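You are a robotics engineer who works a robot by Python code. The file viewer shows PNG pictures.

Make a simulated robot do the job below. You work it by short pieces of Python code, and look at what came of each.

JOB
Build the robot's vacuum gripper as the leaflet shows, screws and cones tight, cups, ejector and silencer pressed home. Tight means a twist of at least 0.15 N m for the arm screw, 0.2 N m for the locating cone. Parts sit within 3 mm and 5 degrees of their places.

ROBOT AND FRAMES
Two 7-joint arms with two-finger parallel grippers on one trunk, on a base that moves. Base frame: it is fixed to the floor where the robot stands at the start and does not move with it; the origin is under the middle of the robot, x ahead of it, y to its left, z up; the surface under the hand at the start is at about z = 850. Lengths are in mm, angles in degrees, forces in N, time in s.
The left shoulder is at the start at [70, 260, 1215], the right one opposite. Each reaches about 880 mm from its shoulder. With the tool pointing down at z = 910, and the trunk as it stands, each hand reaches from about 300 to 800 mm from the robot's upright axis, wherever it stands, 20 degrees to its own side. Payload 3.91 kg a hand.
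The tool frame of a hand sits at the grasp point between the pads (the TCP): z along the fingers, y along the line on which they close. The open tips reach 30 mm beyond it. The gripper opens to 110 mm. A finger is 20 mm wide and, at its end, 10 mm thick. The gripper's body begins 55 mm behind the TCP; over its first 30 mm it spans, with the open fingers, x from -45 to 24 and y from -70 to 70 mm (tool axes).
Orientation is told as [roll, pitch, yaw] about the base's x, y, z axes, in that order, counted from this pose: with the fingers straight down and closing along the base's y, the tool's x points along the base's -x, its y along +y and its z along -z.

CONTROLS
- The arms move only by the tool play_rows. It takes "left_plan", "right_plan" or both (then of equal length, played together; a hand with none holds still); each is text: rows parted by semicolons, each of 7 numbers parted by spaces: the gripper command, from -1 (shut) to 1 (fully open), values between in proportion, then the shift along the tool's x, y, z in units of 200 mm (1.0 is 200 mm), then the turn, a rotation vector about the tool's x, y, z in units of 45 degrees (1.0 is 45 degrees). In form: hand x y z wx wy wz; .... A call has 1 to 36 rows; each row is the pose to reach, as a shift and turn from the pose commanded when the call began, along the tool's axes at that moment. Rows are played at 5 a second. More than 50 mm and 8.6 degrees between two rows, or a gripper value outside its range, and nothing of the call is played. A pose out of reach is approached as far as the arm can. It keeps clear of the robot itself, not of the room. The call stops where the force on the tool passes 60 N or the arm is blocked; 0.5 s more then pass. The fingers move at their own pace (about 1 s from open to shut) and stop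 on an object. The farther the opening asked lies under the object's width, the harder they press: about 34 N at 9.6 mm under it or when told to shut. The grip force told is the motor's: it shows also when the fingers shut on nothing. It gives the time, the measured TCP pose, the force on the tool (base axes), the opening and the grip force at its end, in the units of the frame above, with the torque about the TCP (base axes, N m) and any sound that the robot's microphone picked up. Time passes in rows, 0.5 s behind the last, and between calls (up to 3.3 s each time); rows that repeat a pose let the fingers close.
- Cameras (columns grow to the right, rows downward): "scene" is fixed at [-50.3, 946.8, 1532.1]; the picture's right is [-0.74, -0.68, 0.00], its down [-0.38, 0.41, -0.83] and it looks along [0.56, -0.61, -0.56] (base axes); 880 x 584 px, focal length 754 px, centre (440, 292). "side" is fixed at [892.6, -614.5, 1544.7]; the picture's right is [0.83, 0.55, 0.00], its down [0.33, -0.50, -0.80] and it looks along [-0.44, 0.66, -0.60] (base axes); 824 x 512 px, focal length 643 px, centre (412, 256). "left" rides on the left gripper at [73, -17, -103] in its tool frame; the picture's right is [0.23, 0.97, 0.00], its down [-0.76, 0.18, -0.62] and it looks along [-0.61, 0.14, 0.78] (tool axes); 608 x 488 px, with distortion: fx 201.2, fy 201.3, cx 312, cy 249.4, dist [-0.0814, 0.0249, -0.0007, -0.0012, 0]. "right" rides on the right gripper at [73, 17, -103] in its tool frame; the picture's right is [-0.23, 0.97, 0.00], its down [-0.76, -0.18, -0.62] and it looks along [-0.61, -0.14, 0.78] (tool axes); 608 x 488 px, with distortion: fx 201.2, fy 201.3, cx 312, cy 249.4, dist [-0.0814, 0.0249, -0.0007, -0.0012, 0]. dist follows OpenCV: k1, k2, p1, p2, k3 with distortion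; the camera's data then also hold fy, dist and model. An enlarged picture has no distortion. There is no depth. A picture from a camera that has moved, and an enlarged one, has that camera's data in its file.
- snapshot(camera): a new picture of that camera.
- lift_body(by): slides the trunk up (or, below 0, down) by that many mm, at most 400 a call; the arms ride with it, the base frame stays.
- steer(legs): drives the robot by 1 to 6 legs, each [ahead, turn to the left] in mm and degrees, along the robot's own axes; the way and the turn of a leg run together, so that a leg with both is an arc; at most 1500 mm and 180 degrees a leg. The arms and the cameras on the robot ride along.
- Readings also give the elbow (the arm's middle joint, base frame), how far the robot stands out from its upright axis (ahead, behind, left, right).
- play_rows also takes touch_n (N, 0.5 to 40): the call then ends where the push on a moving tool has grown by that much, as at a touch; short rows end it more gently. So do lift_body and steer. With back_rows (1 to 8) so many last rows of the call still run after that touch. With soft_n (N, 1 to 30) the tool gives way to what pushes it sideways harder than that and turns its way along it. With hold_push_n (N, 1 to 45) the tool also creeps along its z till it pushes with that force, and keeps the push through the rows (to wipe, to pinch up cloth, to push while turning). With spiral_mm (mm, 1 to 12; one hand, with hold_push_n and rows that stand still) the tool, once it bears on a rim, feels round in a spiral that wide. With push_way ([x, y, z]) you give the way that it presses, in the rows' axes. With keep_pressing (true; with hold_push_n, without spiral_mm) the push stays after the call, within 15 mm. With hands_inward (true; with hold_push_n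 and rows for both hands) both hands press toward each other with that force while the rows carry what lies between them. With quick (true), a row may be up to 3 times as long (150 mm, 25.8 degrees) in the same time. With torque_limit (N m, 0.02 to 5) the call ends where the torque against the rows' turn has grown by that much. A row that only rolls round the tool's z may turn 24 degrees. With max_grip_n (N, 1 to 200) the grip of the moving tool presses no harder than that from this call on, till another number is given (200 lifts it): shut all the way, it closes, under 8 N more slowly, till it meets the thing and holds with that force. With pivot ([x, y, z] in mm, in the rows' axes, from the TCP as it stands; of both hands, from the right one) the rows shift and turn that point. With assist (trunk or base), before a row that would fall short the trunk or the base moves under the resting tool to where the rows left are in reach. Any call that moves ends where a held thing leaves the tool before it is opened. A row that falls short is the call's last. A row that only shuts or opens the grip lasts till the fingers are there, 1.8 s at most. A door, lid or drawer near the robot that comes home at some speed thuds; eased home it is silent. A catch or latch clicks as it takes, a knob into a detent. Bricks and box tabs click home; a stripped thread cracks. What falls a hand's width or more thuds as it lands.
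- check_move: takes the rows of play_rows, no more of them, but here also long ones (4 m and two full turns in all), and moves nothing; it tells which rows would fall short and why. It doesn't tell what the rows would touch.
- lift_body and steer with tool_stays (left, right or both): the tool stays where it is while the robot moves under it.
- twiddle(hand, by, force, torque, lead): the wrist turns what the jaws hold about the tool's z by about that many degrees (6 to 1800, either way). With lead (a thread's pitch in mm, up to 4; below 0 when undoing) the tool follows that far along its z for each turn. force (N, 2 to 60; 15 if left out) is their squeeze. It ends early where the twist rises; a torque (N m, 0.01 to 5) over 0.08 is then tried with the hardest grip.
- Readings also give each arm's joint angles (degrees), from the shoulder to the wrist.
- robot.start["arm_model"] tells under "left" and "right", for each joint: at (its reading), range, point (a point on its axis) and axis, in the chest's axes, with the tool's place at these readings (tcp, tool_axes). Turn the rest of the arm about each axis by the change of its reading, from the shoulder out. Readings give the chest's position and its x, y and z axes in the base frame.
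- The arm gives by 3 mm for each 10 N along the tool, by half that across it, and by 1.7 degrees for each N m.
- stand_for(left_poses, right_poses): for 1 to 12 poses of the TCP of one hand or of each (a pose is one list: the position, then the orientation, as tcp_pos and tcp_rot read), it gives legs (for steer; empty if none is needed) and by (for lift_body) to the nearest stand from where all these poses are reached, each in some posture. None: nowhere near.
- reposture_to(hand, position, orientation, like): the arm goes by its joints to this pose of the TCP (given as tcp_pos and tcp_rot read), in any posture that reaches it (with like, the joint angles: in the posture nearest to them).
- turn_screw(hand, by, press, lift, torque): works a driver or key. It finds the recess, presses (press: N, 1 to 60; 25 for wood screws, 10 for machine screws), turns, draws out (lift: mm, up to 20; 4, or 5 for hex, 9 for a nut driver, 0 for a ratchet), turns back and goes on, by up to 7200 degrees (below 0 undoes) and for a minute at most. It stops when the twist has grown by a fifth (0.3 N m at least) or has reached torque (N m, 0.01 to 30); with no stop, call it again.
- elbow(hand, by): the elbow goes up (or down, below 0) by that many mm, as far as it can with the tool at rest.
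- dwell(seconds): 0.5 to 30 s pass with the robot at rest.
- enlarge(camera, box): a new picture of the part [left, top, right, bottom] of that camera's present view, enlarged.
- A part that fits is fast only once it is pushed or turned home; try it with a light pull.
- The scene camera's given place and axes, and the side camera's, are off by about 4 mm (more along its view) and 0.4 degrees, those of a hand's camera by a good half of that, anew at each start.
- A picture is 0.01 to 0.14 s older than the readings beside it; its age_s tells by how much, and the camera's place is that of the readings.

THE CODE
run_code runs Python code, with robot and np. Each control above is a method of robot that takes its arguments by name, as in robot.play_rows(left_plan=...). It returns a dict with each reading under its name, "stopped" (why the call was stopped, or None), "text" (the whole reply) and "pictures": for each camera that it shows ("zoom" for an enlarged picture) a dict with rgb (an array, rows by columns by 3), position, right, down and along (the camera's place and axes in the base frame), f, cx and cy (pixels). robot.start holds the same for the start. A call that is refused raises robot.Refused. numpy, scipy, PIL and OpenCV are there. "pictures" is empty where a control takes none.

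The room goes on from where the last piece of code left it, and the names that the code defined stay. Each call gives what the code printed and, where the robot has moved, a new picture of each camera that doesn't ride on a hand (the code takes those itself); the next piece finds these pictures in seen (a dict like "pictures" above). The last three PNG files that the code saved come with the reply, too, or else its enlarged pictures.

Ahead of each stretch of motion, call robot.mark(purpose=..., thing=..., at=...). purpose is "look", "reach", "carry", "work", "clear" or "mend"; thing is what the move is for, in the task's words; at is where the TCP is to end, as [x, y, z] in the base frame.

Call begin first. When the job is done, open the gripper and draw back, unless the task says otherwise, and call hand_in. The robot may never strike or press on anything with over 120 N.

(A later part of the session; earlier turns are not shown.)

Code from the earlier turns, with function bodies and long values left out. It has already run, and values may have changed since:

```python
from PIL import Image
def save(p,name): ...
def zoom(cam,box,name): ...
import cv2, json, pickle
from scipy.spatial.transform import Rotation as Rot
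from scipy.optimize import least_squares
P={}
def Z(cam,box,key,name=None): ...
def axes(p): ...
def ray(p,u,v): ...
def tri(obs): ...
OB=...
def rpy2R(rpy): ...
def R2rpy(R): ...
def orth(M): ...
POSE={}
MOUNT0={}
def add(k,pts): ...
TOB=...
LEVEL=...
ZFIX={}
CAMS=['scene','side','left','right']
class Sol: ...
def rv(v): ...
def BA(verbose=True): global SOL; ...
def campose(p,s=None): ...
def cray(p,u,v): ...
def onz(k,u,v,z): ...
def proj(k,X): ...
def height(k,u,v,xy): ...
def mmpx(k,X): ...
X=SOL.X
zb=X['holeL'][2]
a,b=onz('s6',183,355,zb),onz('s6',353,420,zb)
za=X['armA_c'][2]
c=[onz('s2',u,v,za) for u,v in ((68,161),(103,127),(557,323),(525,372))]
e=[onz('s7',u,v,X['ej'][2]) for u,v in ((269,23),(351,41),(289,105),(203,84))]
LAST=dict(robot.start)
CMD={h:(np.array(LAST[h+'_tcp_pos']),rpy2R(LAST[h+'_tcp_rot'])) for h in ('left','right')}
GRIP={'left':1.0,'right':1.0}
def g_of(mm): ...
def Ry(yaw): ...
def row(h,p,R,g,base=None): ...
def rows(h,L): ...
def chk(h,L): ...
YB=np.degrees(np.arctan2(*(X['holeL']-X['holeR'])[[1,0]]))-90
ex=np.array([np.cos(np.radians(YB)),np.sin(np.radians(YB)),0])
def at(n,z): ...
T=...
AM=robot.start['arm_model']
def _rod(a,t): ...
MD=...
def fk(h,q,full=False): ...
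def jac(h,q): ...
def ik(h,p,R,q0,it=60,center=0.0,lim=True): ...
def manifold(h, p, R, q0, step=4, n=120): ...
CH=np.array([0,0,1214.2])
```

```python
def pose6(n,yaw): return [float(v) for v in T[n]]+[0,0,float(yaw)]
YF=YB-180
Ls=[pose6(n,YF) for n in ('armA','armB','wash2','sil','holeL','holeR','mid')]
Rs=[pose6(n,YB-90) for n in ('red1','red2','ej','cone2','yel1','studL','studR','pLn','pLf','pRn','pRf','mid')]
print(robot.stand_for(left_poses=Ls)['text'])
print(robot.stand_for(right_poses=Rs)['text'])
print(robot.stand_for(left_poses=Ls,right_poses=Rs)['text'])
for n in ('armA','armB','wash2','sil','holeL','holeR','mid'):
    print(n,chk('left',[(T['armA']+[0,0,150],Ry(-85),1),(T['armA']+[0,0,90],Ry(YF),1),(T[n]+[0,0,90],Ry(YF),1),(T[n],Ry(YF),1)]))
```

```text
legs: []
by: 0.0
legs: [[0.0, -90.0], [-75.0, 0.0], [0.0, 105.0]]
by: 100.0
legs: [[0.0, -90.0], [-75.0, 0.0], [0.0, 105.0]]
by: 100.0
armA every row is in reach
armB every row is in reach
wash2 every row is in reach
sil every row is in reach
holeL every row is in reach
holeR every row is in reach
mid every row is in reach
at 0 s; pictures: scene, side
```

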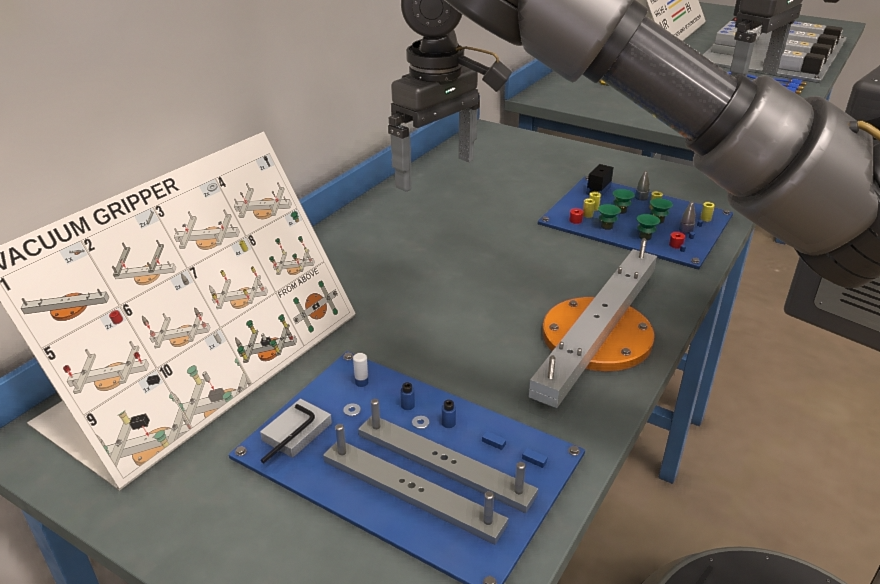

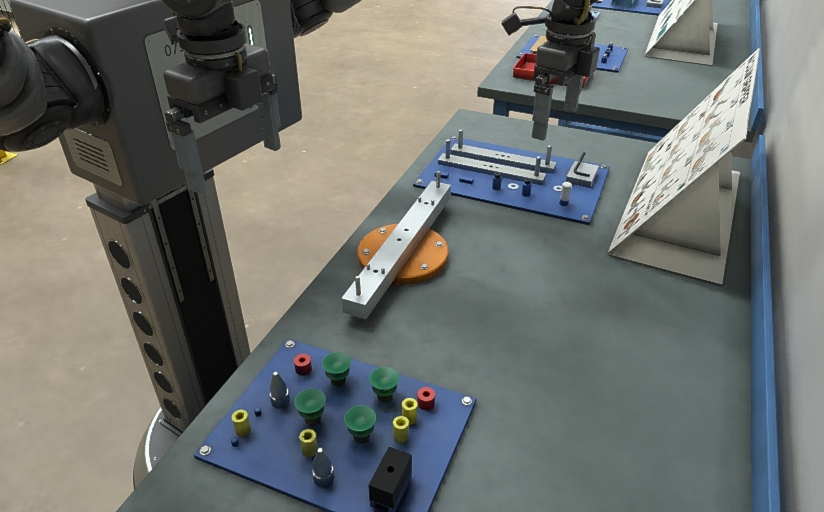

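```python
def best(h,p,R,lift=0,head=0,bxy=(0,0)):
    Rb=Rot.from_euler('z',head,degrees=True).as_matrix()
    pc=Rb.T@(p-np.array([bxy[0],bxy[1],1214.2+lift])); Rc=Rb.T@R
    q,e=ik(h,pc,Rc,[95,30,-100,120,-70,0,0],lim=False)
    if e>1: return None
    M=manifold(h,pc,Rc,q,step=8,n=14)
    rng=MD[h]['rng']; mg=np.minimum(M-rng[:,0],rng[:,1]-M)[:,:6].min(1)
    i=mg.argmax(); return mg[i],M[i]
for lift in (0,100,200):
    print('lift',lift)
    for n in ('armA','armB','wash2','sil','holeL','holeR','mid'):
        for dz in (0,80):
            b=best('left',T[n]+[0,0,dz],Ry(YF),lift); print('  ',n,dz,np.round(b[0]),np.round(b[1]))
for lift,head in ((100,0),(100,25),(200,25),(100,35),(200,35)):
    print('R lift',lift,'head',head)
    for n in ('red1','red2','ej','cone2','yel1','studL','studR','pLn','pLf','pRn','pRf','mid'):
        b=best('right',T[n],Ry(YF),lift,head); print('  ',n,(np.round(b[0]),np.round(b[1])) if b else None)
```

```text
lift 0
   armA 0 14.0 [ 109.   74. -128.  120.  -70.   -5.  -36.]
   armA 80 6.0 [ 131.   73. -137.  124.  -78.    5.  -32.]
   armB 0 13.0 [ 116.   79. -134.  111.  -70.   -2.  -48.]
   armB 80 2.0 [ 138.   78. -142.  115.  -82.    6.  -46.]
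   wash2 0 18.0 [ 101.   55. -124.   86.  -66.    8.  -48.]
   wash2 80 13.0 [ 117.   53. -134.   90.  -68.   16.  -45.]
   sil 0 18.0 [ 105.   47. -129.   85.  -63.   13.  -41.]
   sil 80 14.0 [ 117.   46. -133.   88.  -67.   19.  -40.]
   holeL 0 4.0 [ 119.   26. -142.  140.  -45.   -9.   20.]
   holeL 80 1.0 [ 137.   24. -146.  143.  -39.    4.   21.]
   holeR 0 22.0 [ 106.    0. -114.  116.  -62.    4.   34.]
   holeR 80 24.0 [ 119.    1. -113.  119.  -57.   15.   37.]
   mid 0 9.0 [ 123.   11. -135.  135.  -42.    1.   32.]
   mid 80 8.0 [ 140.   10. -138.  136.  -33.   14.   32.]
lift 100
   armA 0 27.0 [  84.   71. -119.  110.  -57.  -13.  -43.]
   armA 80 17.0 [ 106.   73. -129.  118.  -67.   -7.  -37.]
   armB 0 27.0 [  85.   75. -120.  103.  -56.   -8.  -54.]
   armB 80 16.0 [ 108.   78. -129.  110.  -68.   -4.  -49.]
   wash2 0 27.0 [  85.   52. -119.   77.  -57.    4.  -52.]
   wash2 80 21.0 [  99.   54. -124.   85.  -63.    8.  -48.]
   sil 0 24.0 [  87.   46. -119.   76.  -60.    5.  -47.]
   sil 80 19.0 [ 100.   47. -123.   83.  -65.   10.  -43.]
   holeL 0 13.0 [  87.   36. -117.  131.  -69.  -21.   13.]
   holeL 80 5.0 [ 113.   28. -138.  139.  -50.  -11.   19.]
   holeR 0 21.0 [  93.   -2. -121.  108.  -59.   -6.   28.]
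   holeR 80 23.0 [ 103.   -0. -116.  115.  -61.    2.   33.]
   mid 0 17.0 [  94.   18. -118.  127.  -66.  -13.   26.]
   mid 80 10.0 [ 120.   10. -136.  134.  -41.   -2.   31.]
lift 200
   armA 0 37.0 [  62.   64. -109.   96.  -47.  -16.  -52.]
   armA 80 27.0 [  77.   70. -114.  107.  -57.  -14.  -45.]
   armB 0 38.0 [  62.   68. -109.   89.  -44.   -9.  -60.]
   armB 80 29.0 [  78.   74. -114.  100.  -55.   -9.  -55.]
   wash2 0 32.0 [  68.   45. -109.   60.  -52.    3.  -61.]
   wash2 80 27.0 [  83.   50. -120.   74.  -55.    5.  -52.]
   sil 0 32.0 [  73.   40. -115.   60.  -52.    5.  -54.]
   sil 80 27.0 [  85.   45. -119.   73.  -57.    5.  -48.]
   holeL 0 25.0 [  74.   35. -120.  117.  -59.  -29.   -2.]
   holeL 80 16.0 [  84.   36. -118.  128.  -67.  -23.   10.]
   holeR 0 22.0 [  78.   -1. -122.   94.  -59.  -14.   16.]
   holeR 80 21.0 [  88.   -1. -118.  105.  -63.   -9.   25.]
   mid 0 24.0 [  81.   17. -123.  115.  -60.  -22.   15.]
   mid 80 19.0 [  91.   18. -120.  125.  -65.  -15.   24.]
R lift 100 head 0
   red1 (np.float64(24.0), array([  87.,   21., -123.,  113.,  -59.,  -15.,  -13.]))
   red2 (np.float64(23.0), array([  85.,    6., -119.,   64.,  -61.,    8.,  -40.]))
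   ej (np.float64(24.0), array([  87.,   18., -122.,   59.,  -60.,   13.,  -55.]))
   cone2 (np.float64(25.0), array([  86.,   31., -119.,   83.,  -59.,    0.,  -48.]))
   yel1 (np.float64(23.0), array([  88.,   41., -124.,  114.,  -58.,  -15.,  -31.]))
   studL (np.float64(-37.0), array([  95.,  -60., -149.,   41.,  -39.,   44.,   20.]))
   studR (np.float64(22.0), array([  96.,   -1., -121.,  108.,  -58.,   -3.,    6.]))
   pLn (np.float64(-16.0), array([ 68., -39., -92.,  68., -95., -20.,   8.]))
   pLf (np.float64(-30.0), array([  92.,  -53., -162.,   35.,  -27.,   54.,   19.]))
   pRn (np.float64(13.0), array([  90.,  -10., -111.,  120.,  -71.,  -10.,   28.]))
   pRf (np.float64(13.0), array([  91.,  -10., -113.,   77.,  -68.,    6.,  -13.]))
   mid (np.float64(-1.0), array([ 81., -24., -99.,  77., -83.,  -6.,  -0.]))
R lift 100 head 25
   red1 (np.float64(11.0), array([  86.,   50., -131.,  133.,  -56.,  -31.,   -2.]))
   red2 (np.float64(24.0), array([  88.,   45., -123.,   98.,  -56.,   -5.,  -25.]))
   ej (np.float64(25.0), array([  88.,   61., -119.,   91.,  -59.,   -2.,  -46.]))
   cone2 (np.float64(27.0), array([  85.,   71., -119.,  106.,  -57.,  -11.,  -43.]))
   yel1 (np.float64(14.0), array([ 28.,  80., -60., 130., -70., -28., -33.]))
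   studL (np.float64(2.0), array([ 81., -21., -99.,  66., -81.,  -6.,  11.]))
   studR (np.float64(12.0), array([  89.,   28., -115.,  132.,  -71.,  -18.,   25.]))
   pLn (np.float64(5.0), array([  86.,  -18., -105.,   99.,  -77.,   -6.,   41.]))
   pLf (np.float64(12.0), array([  90.,  -11., -112.,   69.,  -69.,    8.,    6.]))
   pRn (np.float64(3.0), array([ 106.,   -9., -140.,  141.,  -39.,  -24.,   54.]))
   pRf (np.float64(24.0), array([  98.,   20., -123.,  109.,  -59.,   -3.,   11.]))
   mid (np.float64(21.0), array([  97.,   -2., -119.,  109.,  -60.,   -2.,   33.]))
R lift 200 head 25
   red1 (np.float64(28.0), array([  57.,   53., -109.,  116.,  -55.,  -36.,  -21.]))
   red2 (np.float64(32.0), array([  70.,   42., -113.,   82.,  -52.,  -10.,  -36.]))
   ej (np.float64(33.0), array([  71.,   55., -114.,   78.,  -49.,   -3.,  -52.]))
   cone2 (np.float64(37.0), array([  63.,   64., -109.,   92.,  -47.,  -13.,  -51.]))
   yel1 (np.float64(30.0), array([ 20.,  72., -66., 114., -53., -33., -49.]))
   studL (np.float64(1.0), array([ 59., -22., -80.,  44., -83., -35., -14.]))
   studR (np.float64(22.0), array([  79.,   26., -125.,  119.,  -58.,  -26.,   12.]))
   pLn (np.float64(6.0), array([  70.,  -17., -108.,   86.,  -77.,  -18.,   28.]))
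   pLf (np.float64(10.0), array([  73.,  -13., -103.,   51.,  -72.,   -7.,  -12.]))
   pRn (np.float64(17.0), array([  78.,    6., -127.,  127.,  -65.,  -32.,   42.]))
   pRf (np.float64(26.0), array([  83.,   19., -121.,   98.,  -57.,  -11.,    1.]))
   mid (np.float64(21.0), array([  82.,   -2., -121.,   97.,  -61.,  -12.,   22.]))
R lift 100 head 35
   red1 (np.float64(6.0), array([  86.,   64., -138.,  138.,  -51.,  -38.,   -4.]))
   red2 (np.float64(25.0), array([  84.,   62., -118.,  106.,  -59.,  -11.,  -25.]))
   ej (np.float64(25.0), array([  88.,   78., -119.,   98.,  -59.,   -5.,  -47.]))
   cone2 (np.float64(29.0), array([  78.,   87., -115.,  111.,  -55.,  -13.,  -46.]))
   yel1 (np.float64(11.0), array([-14.,  96., -45., 133., -37., -30., -40.]))
   studL (np.float64(13.0), array([  89.,  -10., -110.,   84.,  -70.,    1.,   28.]))
   studR (np.float64(4.0), array([ 100.,   31., -139.,  140.,  -53.,  -25.,   31.]))
   pLn (np.float64(12.0), array([  90.,  -10., -109.,  110.,  -72.,   -7.,   53.]))
   pLf (np.float64(24.0), array([  96.,    1., -120.,   86.,  -60.,    8.,   20.]))
   pRn (np.float64(-4.0), array([ 105.,   -8., -148.,  148.,  -36.,  -35.,   63.]))
   pRf (np.float64(22.0), array([  98.,   33., -125.,  120.,  -60.,   -8.,   16.]))
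   mid (np.float64(24.0), array([  97.,    8., -121.,  119.,  -60.,   -8.,   41.]))
R lift 200 head 35
   red1 (np.float64(24.0), array([ 23.,  64., -71., 120., -60., -43., -27.]))
   red2 (np.float64(34.0), array([  67.,   56., -113.,   92.,  -48.,  -13.,  -33.]))
   ej (np.float64(38.0), array([  64.,   70., -109.,   85.,  -46.,   -5.,  -52.]))
   cone2 (np.float64(44.0), array([ 47.,  78., -99.,  97., -40., -14., -52.]))
   yel1 (np.float64(27.0), array([-22.,  78., -35., 117., -39., -33., -53.]))
   studL (np.float64(12.0), array([  72.,  -10., -106.,   69.,  -72.,  -12.,   13.]))
   studR (np.float64(18.0), array([  74.,   39., -121.,  126.,  -62.,  -33.,   16.]))
   pLn (np.float64(13.0), array([  77.,  -10., -116.,   98.,  -68.,  -16.,   42.]))
   pLf (np.float64(22.0), array([  82.,   -1., -120.,   73.,  -59.,    0.,   10.]))
   pRn (np.float64(10.0), array([  78.,    9., -135.,  134.,  -61.,  -39.,   53.]))
   pRf (np.float64(25.0), array([  83.,   32., -122.,  108.,  -57.,  -16.,    7.]))
   mid (np.float64(23.0), array([  81.,    8., -121.,  107.,  -61.,  -17.,   30.]))
at 0 s; pictures: none, as the robot has not moved
```

```python
for c in ('scene','side'):
    P[c+'0']=dict(robot.start['pictures'][c]); P[c+'0']['cam']=c
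def ctri(obs):
    A=np.zeros((3,3));b=np.zeros(3);rs=[cray(P[k],u,v) for k,u,v in obs]
    for o,d in rs:
        M=np.eye(3)-np.outer(d,d);A+=M;b+=M@o
    Y=np.linalg.solve(A,b)
    return Y,np.array([np.linalg.norm((np.eye(3)-np.outer(d,d))@(Y-o)) for o,d in rs])
print('leaflet',ctri([('scene0',355,314),('side0',609,253)]),ctri([('scene0',264,132),('side0',759,48)]),onz('scene0',120,487,850))
print('table edge',onz('scene0',755,222,850),onz('scene0',545,583,850),onz('side0',460,109,850),onz('side0',120,511,850))
print('leg foot',onz('scene0',668,482,0),'base',onz('scene0',660,583,300),onz('scene0',745,549,300))
Z('right',[200,0,480,160],'r3','a.png')
Z('scene',[560,250,880,584],'s8','b.png')
```

```text
leaflet (array([678.97, 344.28, 854.14]), array([1.04, 1.04])) (array([ 774.63,  427.38, 1184.97]), array([44.96, 44.96])) [626.82 757.05 850.  ]
table edge [ 352.81 -362.21  850.  ] [187.85 524.36 850.  ] [148.25 729.06 850.  ] [ 378.45 -454.85  850.  ]
leg foot [ 427.35 -465.22   -0.  ] base [224.42  40.79 300.  ] [ 140.78 -138.06  300.  ]
at 0 s; pictures: a.png, b.png
```

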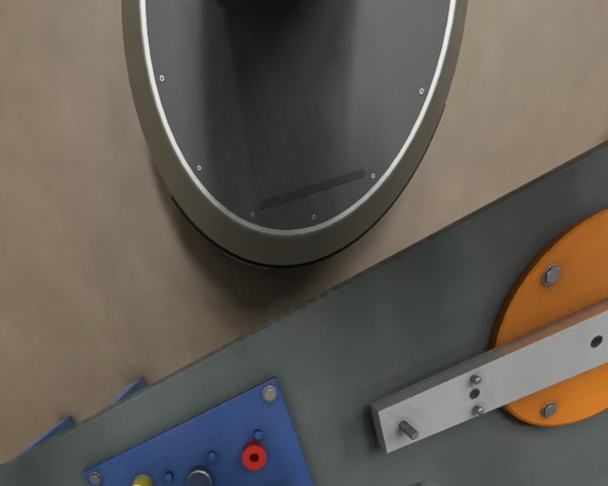

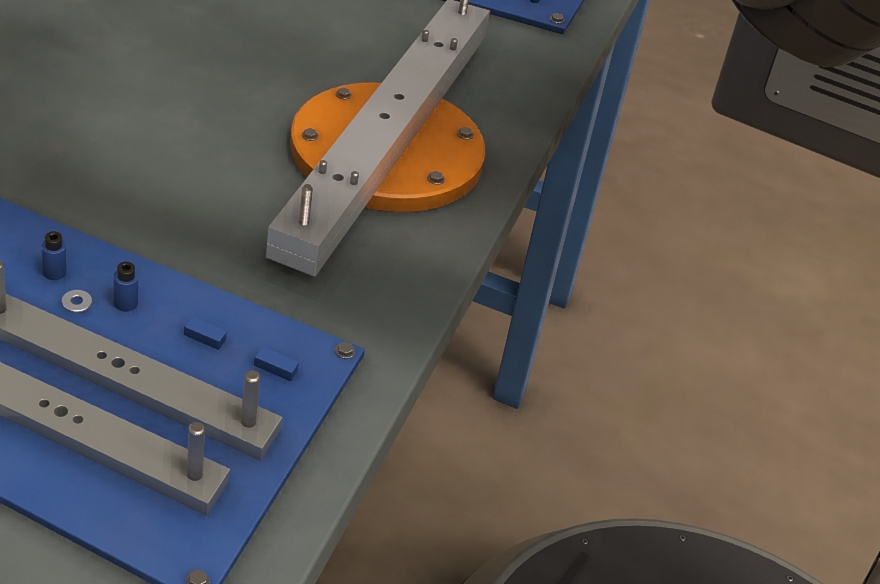

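```python
YAW={'left':0.0,'right':0.0}
LOG=[]
def brief(r,h):
    f=lambda k:np.array(r[h+'_'+k])
    print('t',r['time_s'],'stop:',r['stopped'],'| p',f('tcp_pos'),'rot',f('tcp_rot'),'F',f('contact_force'),'M',f('wrist_torque'),'open',r[h+'_opening'],'grip',r[h+'_gripper_force'])
    print('   q',f('joint angles'),'read-cmd',f('tcp_pos')-CMD[h][0],'chest z',r['chest position'][2])
    known=('time_s','left_','right_','trunk travel','robot x','stands out','chest ','at ')
    for l in r['text'].split('\n'):
        if l.strip() and not l.startswith(known): print('   >>',l)
def sync(h,r=None):
    r=r or LAST; CMD[h]=(np.array(r[h+'_tcp_pos']),rpy2R(r[h+'_tcp_rot']))
def play(h,L,quiet=False,resync=False,**kw):
    global LAST
    r=getattr(robot,'play_rows')(**{h+'_plan':rows(h,L)},**kw); LAST=r
    CMD[h]=(np.array(L[-1][0],float),L[-1][1]); GRIP[h]=L[-1][2]
    if not quiet: brief(r,h)
    LOG.append((h,CMD[h],{k:v for k,v in r.items() if k!='pictures'}))
    if r['stopped'] or resync: sync(h,r)
    return r
def curve(pts,rad=40,n=30):
    pts=[np.array(p,float) for p in pts]; out=[pts[0]]
    rad=np.broadcast_to(rad,(max(len(pts)-2,1),))
    for i in range(1,len(pts)-1):
        a,b,c=pts[i-1],pts[i],pts[i+1]; la,lc=np.linalg.norm(b-a),np.linalg.norm(c-b)
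        ra=min(rad[i-1],la*(1 if i==1 else .5)); rc=min(rad[i-1],lc*(1 if i==len(pts)-2 else .5))
        p0=b+(a-b)*ra/max(la,1e-6); p1=b+(c-b)*rc/max(lc,1e-6)
        for t in np.linspace(0,1,n): out.append((1-t)**2*p0+2*t*(1-t)*b+t*t*p1)
    out.append(pts[-1]); return np.array(out)
def ease(n,a=2.0):
    v=np.minimum(1,np.minimum((np.arange(n)+0.7)/a,(n-np.arange(n)-0.4)/(a+.5))); return np.cumsum(v)/v.sum()
def mkpath(h,pts,yaw=None,g=None,rad=40,step=40,astep=8.2,turn=(0,1),gspan=(0,1),R1=None):
    p0,Rs=CMD[h]; C=curve([p0]+list(pts),rad); s=np.r_[0,np.cumsum(np.linalg.norm(np.diff(C,axis=0),axis=1))]+np.arange(len(C))*1e-9
    y0=R2rpy(Rs)[2]; y0+=360*np.round((YAW[h]-y0)/360); y1=y0 if yaw is None else yaw
    g0=GRIP[h]; g1=g0 if g is None else g
    tilt0=Rot.from_matrix(Ry(y0).T@Rs).as_rotvec()
    tilt1=(tilt0 if yaw is None else np.zeros(3)) if R1 is None else Rot.from_matrix(Ry(y1).T@R1).as_rotvec()
    for n in range(2,80):
        u=ease(n); L=[]
        for t in u:
            a=np.clip((t-turn[0])/(turn[1]-turn[0]),0,1); b=np.clip((t-gspan[0])/(gspan[1]-gspan[0]),0,1)
            L.append((np.array([np.interp(t*s[-1],s,C[:,i]) for i in range(3)]),Ry(y0+(y1-y0)*a)@Rot.from_rotvec(tilt0*(1-a)+tilt1*a).as_matrix(),g0+(g1-g0)*b))
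        A=[(p0,Rs,0)]+L
        if all(np.linalg.norm(A[i+1][0]-A[i][0])<=step and np.degrees(Rot.from_matrix(A[i][1].T@A[i+1][1]).magnitude())<=astep for i in range(n)): break
    return L,y1
def go(h,pts,yaw=None,g=None,check=True,tail=(),kw={},**k):
    L,y1=mkpath(h,pts,yaw,g,**k); L=L+list(tail)
    assert len(L)<=36,len(L)
    if check:
        t=chk(h,L)
        if 'every row' not in t: raise RuntimeError(t)
    YAW[h]=y1
    return play(h,L,**kw)
def mark(purpose,thing,p): robot.mark(purpose=purpose,thing=thing,at=[round(float(v),1) for v in p])
def regpose(h,key):
    POSE[key]=dict(hand=h,p=np.array(LAST[h+'_tcp_pos']),R=rpy2R(LAST[h+'_tcp_rot']),open=LAST[h+'_opening'],cmd=CMD[h],q=LAST[h+'_joint angles']); return key
hov=at('armA_c',965)
mark('reach','arm',hov)
LAST=robot.lift_body(by=150,tool_stays='left'); brief(LAST,'left'); sync('right')
```

```text
t 2.9 stop: None | p [ 568.8  278.7 1132. ] rot [0.  0.1 0.1] F [-0.2  0.   0.4] M [-0.01  0.01  0.02] open 109.8 grip 0.1
   q [ 109.8   30.5 -120.3   91.9  -69.5   16.4  149.8] read-cmd [ 0.4  0.  -0.5] chest z 1364.1
at 3 s; pictures: scene, side
```

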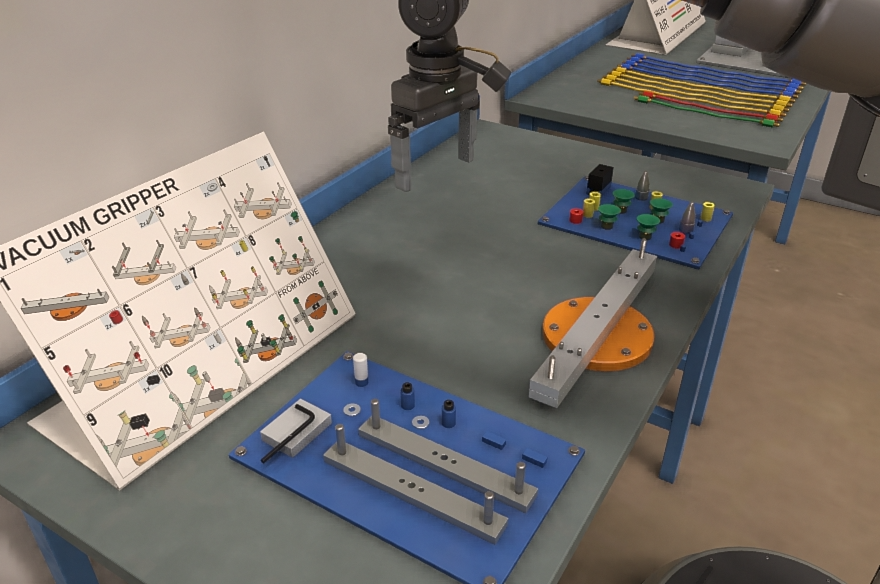

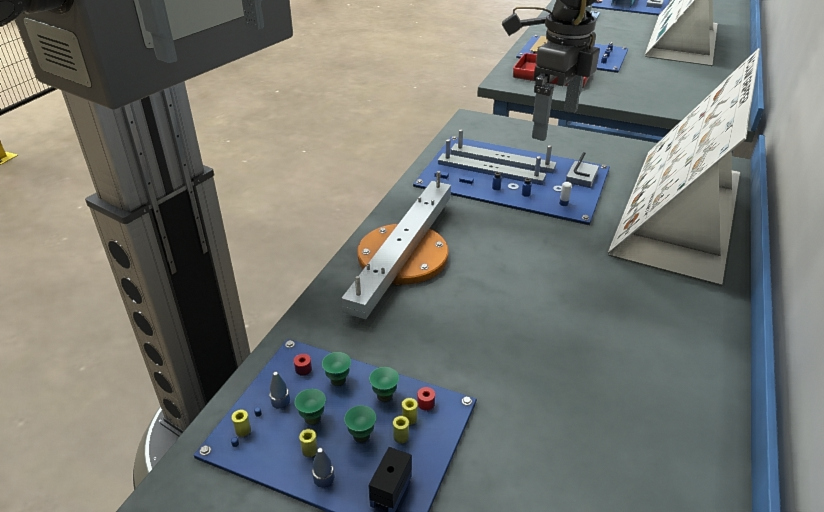

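```python
yA=np.degrees(np.arctan2(*(X['armA_p1']-X['armA_p0'])[[1,0]])); yBB=np.degrees(np.arctan2(*(X['armB_p1']-X['armB_p0'])[[1,0]])); print(yA,yBB)
hov=at('armA_c',950)
mark('reach','arm',hov)
r=go('left',[hov+[0,0,70],hov],yaw=yA-180,g=g_of(44),rad=70,turn=(0,.93))
def snap(h,key,name=None):
    regpose(h,key); p=dict(robot.snapshot(camera=h)['pictures'][h]); Q=POSE[key]
    print('cam offset',Q['R'].T@(p['position']-Q['p']))
    Q['campos']=np.array(p['position']); Q['camR']=orth(axes(p).T)
    if name: save(p,name)
    return p
p=snap('left','L1','a.png')
```

```text
11.330440254540633 11.875897630846907
t 8.4 stop: None | p [369.2 481.3 949.9] rot [   0.    -0.1 -168.7] F [-0.2 -0.4 -0.2] M [0.01 0.02 0.01] open 44.2 grip 0.1
   q [  89.9   70.5 -124.4  111.3  -57.4  -11.8  -41.5] read-cmd [ 0.67  1.15 -0.1 ] chest z 1361.7
   >> left joints allow a turn about the tool's z of: [130.0, -210.0]
cam offset [  72.28  -16.11 -102.73]
at 8 s; pictures: scene, side, a.png
```

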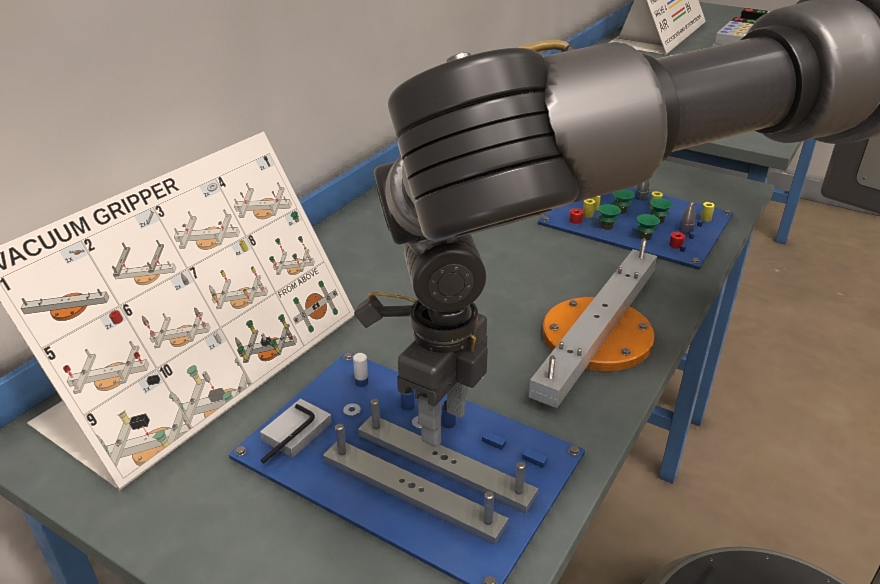

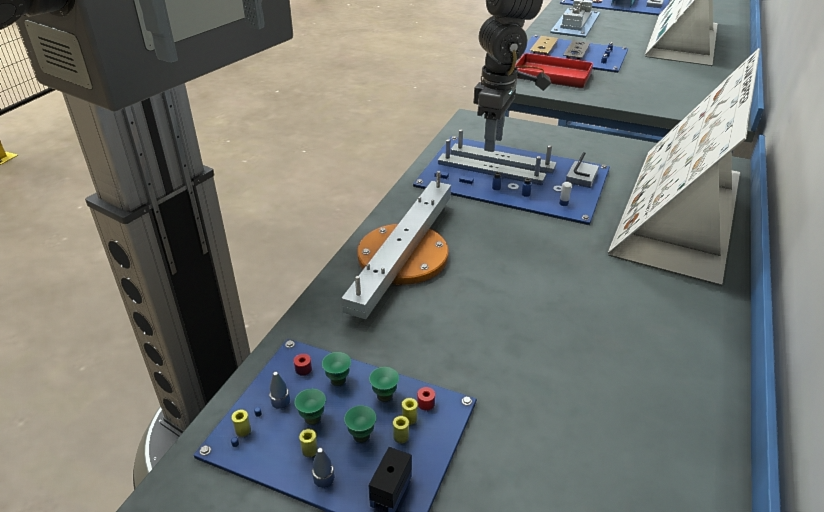

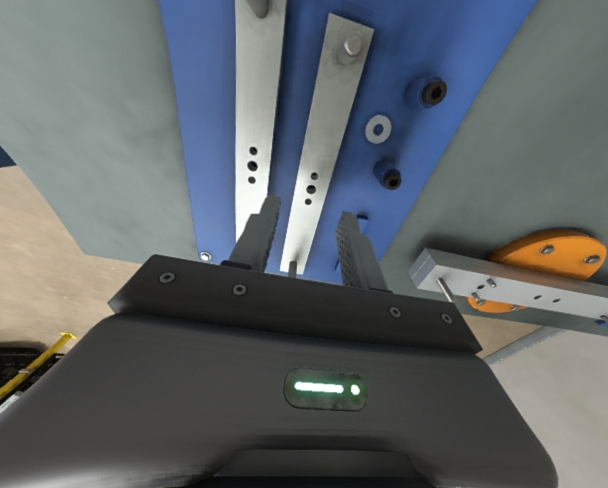

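```python
from scipy.ndimage import map_coordinates, gaussian_filter, gaussian_filter1d
def pose_from_cam(h,p):
    Rm,t=MOUNT0[h]; R=orth(axes(p).T)@Rm.T; return np.array(p['position'])-R@t,R
for h in ('left','right'):
    POSE[h+'0']['p'],POSE[h+'0']['R']=pose_from_cam(h,robot.start['pictures'][h])
CUR={}
def snap(h,key,name=None):
    p=dict(robot.snapshot(camera=h)['pictures'][h]); pp,R=pose_from_cam(h,p)
    POSE[key]=dict(hand=h,p=pp,R=R,open=LAST[h+'_opening'],cmd=CMD[h],read=np.array(LAST[h+'_tcp_pos']))
    p['cam']=h;p['pose']=key;P[key]=p;CUR[h]=key
    print(key,'pose',pp,R2rpy(R),'| minus read',pp-POSE[key]['read'],'minus cmd',pp-CMD[h][0],R2rpy(R)-R2rpy(CMD[h][1]))
    if name: save(p,name)
    return p
def fullpx(cam,Xw):
    p=P[CUR[cam]] if cam in ('left','right') else P[cam+'0']
    Rc,t=campose(p); c=(np.array(Xw,float)-t)@Rc
    K=np.array([[p['f'],0,p['cx']],[0,p.get('fy',p['f']),p['cy']],[0,0,1]])
    return cv2.projectPoints(c[None],np.zeros(3),np.zeros(3),K,np.array(p.get('dist',np.zeros(5)),float))[0][0,0],p['rgb'].shape
def look(cam,Xw,key,zoomf=6,name=None):
    (u,v),(H,W,_)=fullpx(cam,Xw); w,hh=W/zoomf/2,H/zoomf/2
    u=np.clip(u,w,W-w);v=np.clip(v,hh,H-hh)
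    p=Z(cam,[u-w,v-hh,u+w,v+hh],key,name)
    if cam in ('left','right'): p['pose']=CUR[cam]
    return p
def circ(C,r,n=72,Rf=np.eye(3)):
    a=np.linspace(0,2*np.pi,n,endpoint=False); return np.array(C)+r*np.c_[np.cos(a),np.sin(a),0*a]@Rf.T
def fitc(k,C,r,w=2.0,pol=0,fixr=False,its=3,arc=None,Rf=np.eye(3)):
    im=gaussian_filter(P[k]['rgb'].astype(float),(0.8,0.8,0)); C=np.array(C,float); n=90
    a=np.linspace(0,2*np.pi,n,endpoint=False) if arc is None else np.radians(np.linspace(arc[0],arc[1],n))
    D2=np.c_[np.cos(a),np.sin(a)]; D=np.c_[D2,0*a]@Rf.T
    for it in range(its):
        ww=w if it==0 else max(w/2**it,0.6); rr=np.linspace(max(r-ww,0.2),r+ww,61)
        uv=proj(k,(C+rr[None,:,None]*D[:,None,:]).reshape(-1,3))
        I=np.stack([map_coordinates(im[...,c],[uv[:,1],uv[:,0]],order=1,mode='nearest') for c in range(3)],-1).reshape(n,61,3)
        G=np.gradient(I,axis=1); G=np.linalg.norm(G,axis=2) if pol==0 else pol*G.sum(2)
        G=gaussian_filter1d(G,1,axis=1); j=G.argmax(1); pts=rr[j][:,None]*D2; wt=np.sqrt(np.clip(G.max(1),1e-3,None)/max(np.median(G.max(1)),1e-3)).clip(0,1)
        f=lambda x:(np.linalg.norm(pts-x[:2],axis=1)-(r if fixr else x[2]))*wt
        o=least_squares(f,[0,0,r],loss='soft_l1',f_scale=0.3); o=least_squares(f,o.x,loss='cauchy',f_scale=0.1)
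        C=C+Rf@np.r_[o.x[:2],0]
        if not fixr: r=o.x[2]
    return C,r,float(np.median(np.abs(o.fun)))
def overlay(k,items,name,scale=1.4):
    im=cv2.resize(P[k]['rgb'],None,fx=scale,fy=scale,interpolation=cv2.INTER_CUBIC).copy()
    for pts in items:
        for u,v in proj(k,np.atleast_2d(pts)):
            if abs(u)<1e4 and abs(v)<1e4: cv2.circle(im,(int(round((u+.5)*scale-.5)),int(round((v+.5)*scale-.5))),1,(255,0,255),-1)
    Image.fromarray(im).save(name)
def meas(cam,n,r,key,C=None,reg=True,zoomf=6,new=True,sg=1.0,**kw):
    C=np.array(SOL.X[n] if C is None else C,float)
    if new: look(cam,C,key,zoomf)
    c,rr,e=fitc(key,C,r,**kw); print(n,key,c,'d',(c-C)[:2],'r %.2f e %.2f'%(rr,e))
    if reg: OB[n]=[o for o in OB.get(n,[]) if o[0]!=key]+[(key,*proj(key,c),sg)]
    return c,rr
SIG_P,SIG_R=0.3,0.05
snap('left','L1')
BA(False); X=SOL.X
uA=np.array([np.cos(np.radians(yA)),np.sin(np.radians(yA)),0])
it=[]
look('left',X['armA_c']+[0,20,0],'L1a',5)
for n,C,rr in (('armA_c',X['armA_c'],4.5),('armB_c',X['armB_c'],4.5),('armA_h0',X['armA_c']-13*uA,3.3),('armA_h1',X['armA_c']+13*uA,3.3),('armB_h0',X['armB_c']-13*uA,3.3),('armB_h1',X['armB_c']+13*uA,3.3)):
    c,rr=meas('left',n,rr,'L1a',C=C,new=False,pol=1,w=2.5); it.append(circ(c,rr,24))
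overlay('L1a',it,'a.png')
c,rr=meas('left','wash1',11,'L1b',pol=-1,zoomf=5); it=[circ(c,rr,36),circ(X['screw1'],6.5,24),circ(X['screw2'],6.5,24)]
overlay('L1b',it,'b.png')
look('left',X['holeL'],'L1c',4); overlay('L1c',[circ(X[n],4.2,20) for n in ('holeL','ejL','ejR','studL')],'c.png')
```

```text
L1 pose [368.56 480.37 949.67] [   0.02   -0.13 -168.81] | minus read [-0.64 -0.93 -0.23] minus cmd [ 0.03  0.21 -0.33] [ 0.02 -0.13 -0.14]
armA_c L1a [368.36 479.43 869.55] d [-0.24  1.12] r 4.66 e 0.02
armB_c L1a [367.1  535.6  869.54] d [-0.11  0.95] r 4.68 e 0.02
armA_h0 L1a [355.69 476.93 869.55] d [-0.16  1.18] r 3.52 e 0.02
armA_h1 L1a [381.02 481.9  869.55] d [-0.32  1.04] r 3.52 e 0.03
armB_h0 L1a [354.46 532.98 869.54] d [-0.01  0.88] r 3.56 e 0.02
armB_h1 L1a [379.74 538.21 869.54] d [-0.22  1.01] r 3.55 e 0.02
wash1 L1b [437.16 448.18 859.83] d [-0.25  1.05] r 10.89 e 0.04
at 8 s; pictures: a.png, b.png, c.png
```

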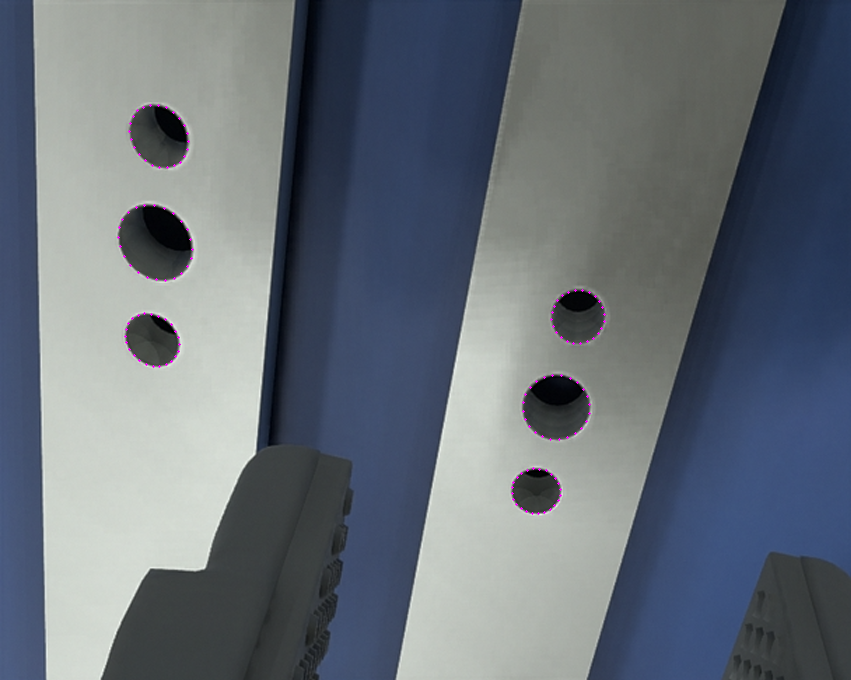

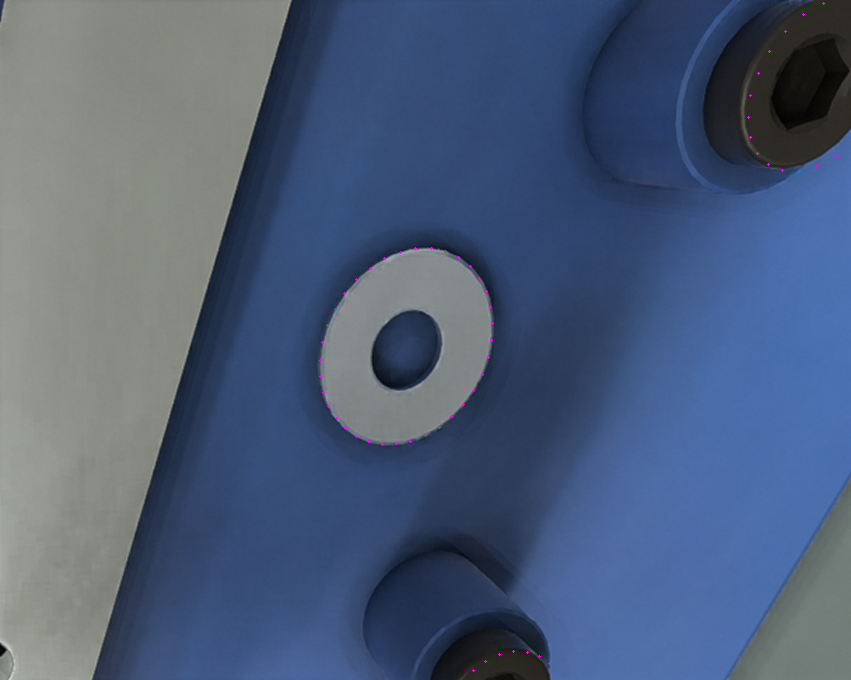

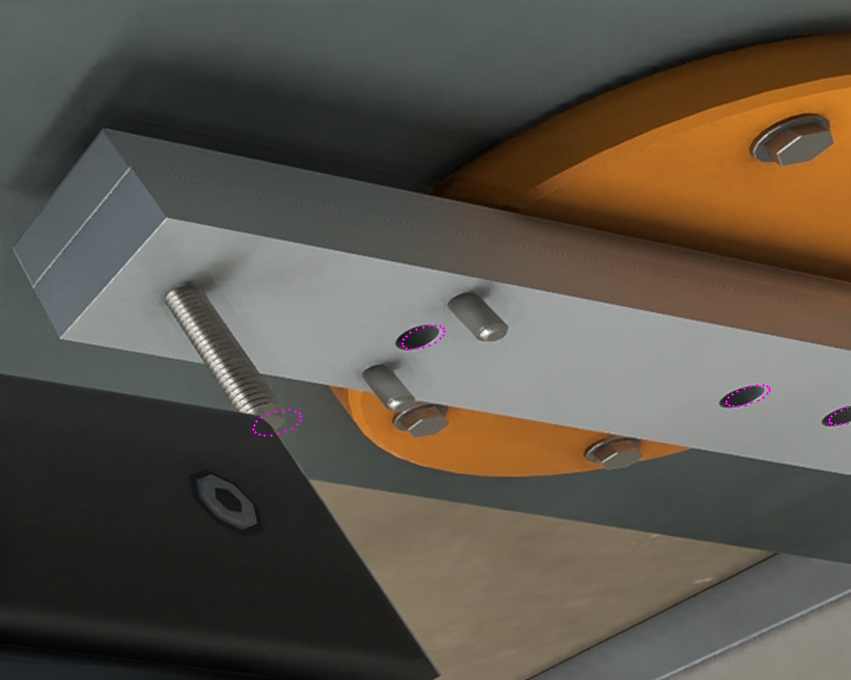

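```python
from scipy.sparse import lil_matrix
FING=np.zeros(3)
def BA(verbose=True):
    global SOL,X
    names=[n for n in OB if len(OB[n])>=2]; poses=sorted({P[k]['pose'] for n in names for k,*_ in OB[n] if 'pose' in P[k]}|{t[3] for t in TOB})
    NP=len(poses); o0=27+6*NP
    keys=sorted({o[0] for n in names for o in OB[n]}|{t[0] for t in TOB}); ki={k:i for i,k in enumerate(keys)}
    ok=np.array([ki[o[0]] for n in names for o in OB[n]]); on=np.array([i for i,n in enumerate(names) for o in OB[n]])
    ouv=np.array([o[1:3] for n in names for o in OB[n]],float); osg=np.array([o[3] if len(o)>3 else 1.3 for n in names for o in OB[n]])
    tk=np.array([ki[t[0]] for t in TOB]); tq=np.array([poses.index(t[3]) for t in TOB]); tx=np.array([t[4] for t in TOB],float); tuv=np.array([t[1:3] for t in TOB],float); tsg=np.array([t[5] for t in TOB],float)
    kc=np.array([CAMS.index(P[k]['cam']) for k in keys]); kq=np.array([poses.index(P[k]['pose']) if 'pose' in P[k] else NP for k in keys])
    kf=np.array([P[k]['f'] for k in keys]); kcxy=np.array([[P[k]['cx'],P[k]['cy']] for k in keys])
    MR=np.array([MOUNT0[c][0] for c in CAMS]);Mt=np.array([MOUNT0[c][1] for c in CAMS]);QR=np.array([POSE[q]['R'] for q in poses]);Qp=np.array([POSE[q]['p'] for q in poses])
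    lev=[[names.index(n) for n in g if n in names] for g in LEVEL]; lev=[g for g in lev if len(g)>1]
    def parts(x):
        m=x[:24].reshape(4,6); d=x[27:o0].reshape(NP,6)
        mR=MR@Rot.from_rotvec(np.radians(m[:,3:])).as_matrix(); mt=Mt+np.einsum('nij,nj->ni',MR,m[:,:3])
        qR=np.concatenate([Rot.from_rotvec(np.radians(d[:,3:])).as_matrix()@QR,np.eye(3)[None]]); qp=np.vstack([Qp+d[:,:3],np.zeros(3)])
        return m,d,mR,mt,qR,qp,x[o0:].reshape(-1,3)
    def res(x,detail=False):
        m,d,mR,mt,qR,qp,Y=parts(x)
        cR=qR[kq]@mR[kc]; ct=qp[kq]+np.einsum('nij,nj->ni',qR[kq],mt[kc])
        def pr(k,W):
            c=np.einsum('nji,nj->ni',cR[k],W-ct[k]); return kcxy[k]+kf[k][:,None]*c[:,:2]/c[:,2:]
        e1=pr(ok,Y[on])-ouv; e2=pr(tk,qp[tq]+np.einsum('nij,nj->ni',qR[tq],tx+np.sign(tx)*x[24:27]))-tuv
        if detail: return [(names[n],keys[k],e) for n,k,e in zip(on,ok,e1)]+[('tool',keys[k],e) for k,e in zip(tk,e2)]
        r=[(e1/osg[:,None]).ravel(),(e2/tsg[:,None]).ravel(),(m/(np.array([3,3,6,.35,.35,.35])*np.array([[1],[1],[.55],[.55]]))).ravel(),x[24:27]/0.8,(d/np.r_[[SIG_P]*3,[SIG_R]*3]).ravel()]
        r+=[(Y[g,2]-Y[g,2].mean())/0.1 for g in lev]
        r+=[[(Y[names.index(n),2]-z)/sg] for n,(z,sg) in ZFIX.items() if n in names]
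        return np.concatenate(r)
    x0=np.zeros(o0+3*len(names))
    for i,n in enumerate(names): x0[o0+3*i:][:3]=SOL.X[n] if n in SOL.X else ctri([o[:3] for o in OB[n]])[0]
    o=least_squares(res,x0,x_scale='jac'); o=least_squares(res,o.x,loss='soft_l1',f_scale=2.0,x_scale='jac')
    m,d,mR,mt,qR,qp,Y=parts(o.x); s=Sol(); s.mount={c:(mR[i],mt[i]) for i,c in enumerate(CAMS)}; s.pose={q:(qR[i],qp[i]) for i,q in enumerate(poses)}
    s.X={n:Y[i].copy() for i,n in enumerate(names)}; sd=np.sqrt(np.diag(np.linalg.inv(o.jac.T@o.jac))); s.sd={n:sd[o0+3*i:][:3] for i,n in enumerate(names)}; s.fing=o.x[24:27]; SOL=s; X=s.X
    if verbose:
        print('cost %.1f'%o.cost,'n',len(o.fun),'fing',s.fing)
        for i,c in enumerate(CAMS): print(c,m[i],'+-',sd[6*i:6*i+6])
        for i,q in list(enumerate(poses))[-6:]: print(q,d[i])
        print('big:',[(n,k,np.round(e,1).tolist()) for n,k,e in res(o.x,True) if np.linalg.norm(e)>2.5])
    return s
TOB+=[('L1a',352/1.4,461/1.4,'L1',[10,-22.1,30],3),('L1a',770/1.4,552/1.4,'L1',[10,22.1,30],3)]
for n in ('holeL','ejL'): meas('left',n,4.3,'L1c',new=False,pol=1)
RAD=dict(holeL=4.3,holeR=4.3,ejL=4.3,ejR=4.3,armA_c=4.6,armB_c=4.6)
for n in RAD:
    for o in list(OB[n]):
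        if o[0] in ('r1','l1','s2','d2','s4','d3'): meas(None,n,RAD[n],o[0],new=False,pol=1,sg=0.5)
for cam in ('scene','side'):
    for j,grp in enumerate((['holeL','ejL','ejR'],['holeR'],['armA_c','armB_c'])):
        k=f'{cam}A{j}'; look(cam,np.mean([X[n] for n in grp],0),k)
        for n in grp: meas(cam,n,RAD[n],k,new=False,pol=1,sg=0.5)
for n in ('armA_c','armB_c','wash1'):
    OB[n]=[(o[:3]+(0.5,)) if o[0][0]=='L' else o for o in OB[n]]
BA()
for n in ('armA_c','armB_c','holeL','holeR','wash1','wash2','screw1','screw2'): print(n,X[n],SOL.sd[n])
```

```text
holeL L1c [355.16 244.54 897.47] d [-0.58  1.33] r 4.28 e 0.08
ejL L1c [372.83 152.15 897.44] d [-0.86  1.01] r 4.29 e 0.13
holeL s4 [355.81 243.16 897.47] d [ 0.07 -0.04] r 4.27 e 0.07
holeL d3 [355.49 243.16 897.47] d [-0.26 -0.05] r 4.07 e 0.16
holeL r1 [356.04 243.45 897.47] d [0.3  0.24] r 4.21 e 0.19
holeR s4 [397.65  27.58 897.45] d [ 0.08 -0.15] r 4.23 e 0.09
holeR d3 [397.16  27.84 897.45] d [-0.4   0.12] r 4.17 e 0.13
holeR r1 [397.72  27.54 897.45] d [ 0.16 -0.18] r 4.17 e 0.15
ejL s4 [373.76 150.98 897.44] d [ 0.07 -0.16] r 4.29 e 0.11
ejL d3 [373.29 151.25 897.44] d [-0.4   0.12] r 4.15 e 0.10
ejL r1 [373.89 151.13 897.44] d [ 0.19 -0.  ] r 4.13 e 0.16
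ejR s4 [379.76 119.71 897.46] d [-0.01 -0.03] r 4.19 e 0.12
ejR d3 [379.41 119.88 897.46] d [-0.36  0.14] r 4.15 e 0.12
ejR r1 [379.92 119.73 897.46] d [ 0.14 -0.01] r 4.11 e 0.16
armA_c s2 [368.52 478.46 869.55] d [-0.07  0.16] r 4.43 e 0.07
armA_c d2 [368.53 477.92 869.55] d [-0.06 -0.38] r 4.27 e 0.14
armA_c l1 [368.66 478.06 869.55] d [ 0.06 -0.25] r 4.57 e 0.14
armB_c s2 [367.17 534.79 869.54] d [-0.04  0.13] r 4.50 e 0.07
armB_c d2 [367.19 534.27 869.54] d [-0.02 -0.39] r 4.34 e 0.16
armB_c l1 [367.28 534.42 869.54] d [ 0.07 -0.23] r 4.54 e 0.13
holeL sceneA0 [355.65 243.26 897.47] d [-0.09  0.05] r 4.35 e 0.04
ejL sceneA0 [373.52 151.15 897.44] d [-0.17  0.02] r 4.35 e 0.05
ejR sceneA0 [379.59 119.82 897.46] d [-0.18  0.08] r 4.36 e 0.05
holeR sceneA1 [397.46  27.75 897.45] d [-0.11  0.02] r 4.34 e 0.04
armA_c sceneA2 [368.37 478.48 869.55] d [-0.23  0.17] r 4.48 e 0.03
armB_c sceneA2 [367.04 534.76 869.54] d [-0.17  0.11] r 4.51 e 0.04
holeL sideA0 [355.73 243.08 897.47] d [-0.01 -0.12] r 4.32 e 0.06
ejL sideA0 [373.53 151.11 897.44] d [-0.16 -0.02] r 4.36 e 0.05
ejR sideA0 [379.62 119.76 897.46] d [-0.16  0.02] r 4.35 e 0.06
holeR sideA1 [397.41  27.8  897.45] d [-0.16  0.07] r 4.37 e 0.04
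armA_c sideA2 [368.71 477.94 869.55] d [ 0.11 -0.37] r 4.51 e 0.08
armB_c sideA2 [367.35 534.16 869.54] d [ 0.14 -0.49] r 4.46 e 0.11
cost 22.7 n 373 fing [-0.42  0.63 -0.42]
scene [ 3.5  -0.63  2.87 -0.05 -0.01 -0.06] +- [1.32 1.35 1.37 0.07 0.07 0.06]
side [-0.17 -0.31  2.67 -0.13  0.08 -0.14] +- [1.41 1.25 1.83 0.06 0.07 0.08]
left [ 2.19  0.28  1.11 -0.3  -0.05 -0.09] +- [0.33 0.6  0.78 0.1  0.07 0.07]
right [-0.78 -1.97  3.65  0.02 -0.12  0.04] +- [0.91 1.14 1.   0.12 0.1  0.09]
L1 [-0.02 -0.15 -0.01  0.01  0.    0.03]
left0 [ 0.15  0.22 -0.01  0.02 -0.02 -0.04]
right0 [-0.1  -0.04  0.02 -0.   -0.   -0.  ]
big: [('tool', 'sf', [-1.1, -2.4]), ('tool', 'df_l', [-2.5, 0.1]), ('tool', 'lf1', [-1.8, -2.8])]
armA_c [368.37 479.17 869.7 ] [0.37 0.33 0.95]
armB_c [367.06 535.53 869.69] [0.41 0.36 0.96]
holeL [355.35 243.87 897.87] [0.34 0.4  0.89]
holeR [397.04  28.21 897.89] [0.48 0.55 0.89]
wash1 [437.38 447.93 860.18] [0.31 0.34 1.01]
wash2 [518.11 491.36 860.18] [0.54 0.63 1.01]
screw1 [410.6  424.46 892.7 ] [0.45 0.56 1.05]
screw2 [471.56 435.91 892.48] [0.48 0.58 1.06]
at 8 s; pictures: 102_zoom.png, 103_zoom.png, 104_zoom.png
```

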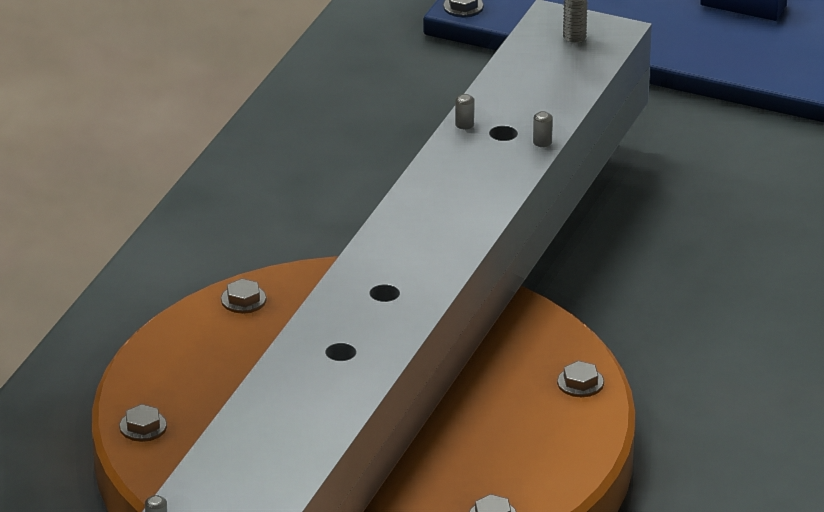

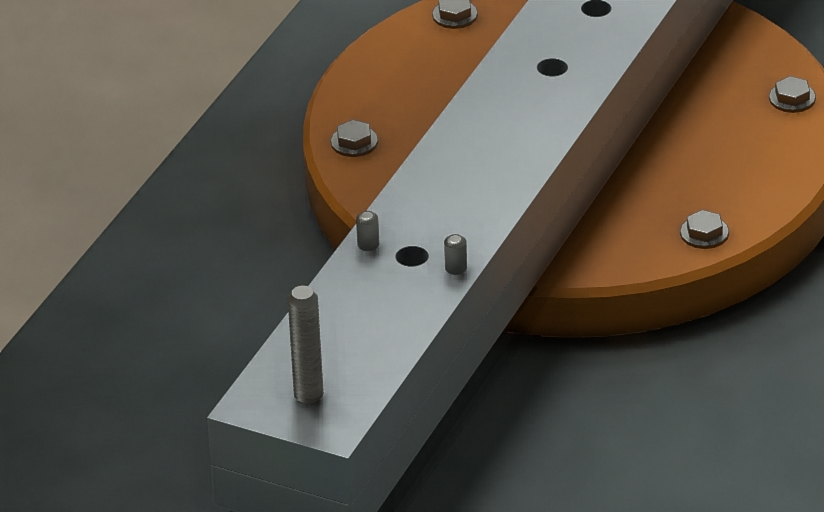

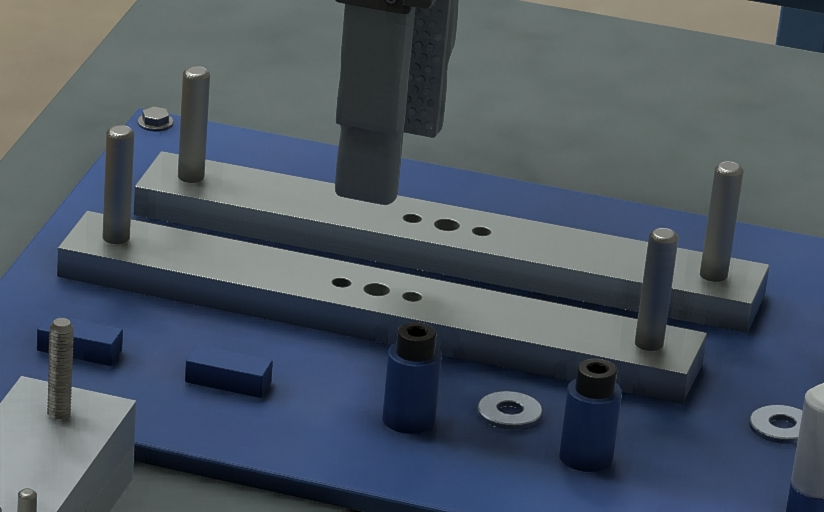

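```python
def csync(h):
    Q=POSE[CUR[h]]; CMD[h]=(Q['p'].copy(),Q['R'].copy())
csync('left')
tgt=at('armA_c',890.5)
mark('reach','arm',tgt)
Rg=Ry(11.15-180)
r=go('left',[tgt],yaw=11.15-180,step=22,tail=[(tgt,Rg,-1)])
snap('left','L2','a.png')
look('left',X['armA_c'],'L2a',4,'b.png');
```

```text
t 10.8 stop: None | p [369.  480.5 890.4] rot [   0.    -0.1 -168.7] F [-0.4  0.3  0.9] M [-0.02 -0.01 -0.01] open 29.8 grip 34.0
   q [  76.8   66.6 -120.6  103.4  -49.1  -14.1  -45.8] read-cmd [ 0.63  1.33 -0.1 ] chest z 1366.4
   >> left joints allow a turn about the tool's z of: [130.0, -220.0]
L2 pose [369.34 479.24 890.2 ] [  -0.03   -0.16 -168.71] | minus read [ 0.34 -1.26 -0.2 ] minus cmd [ 0.97  0.08 -0.3 ] [-0.03 -0.16  0.14]
at 11 s; pictures: scene, side, a.png, b.png
```

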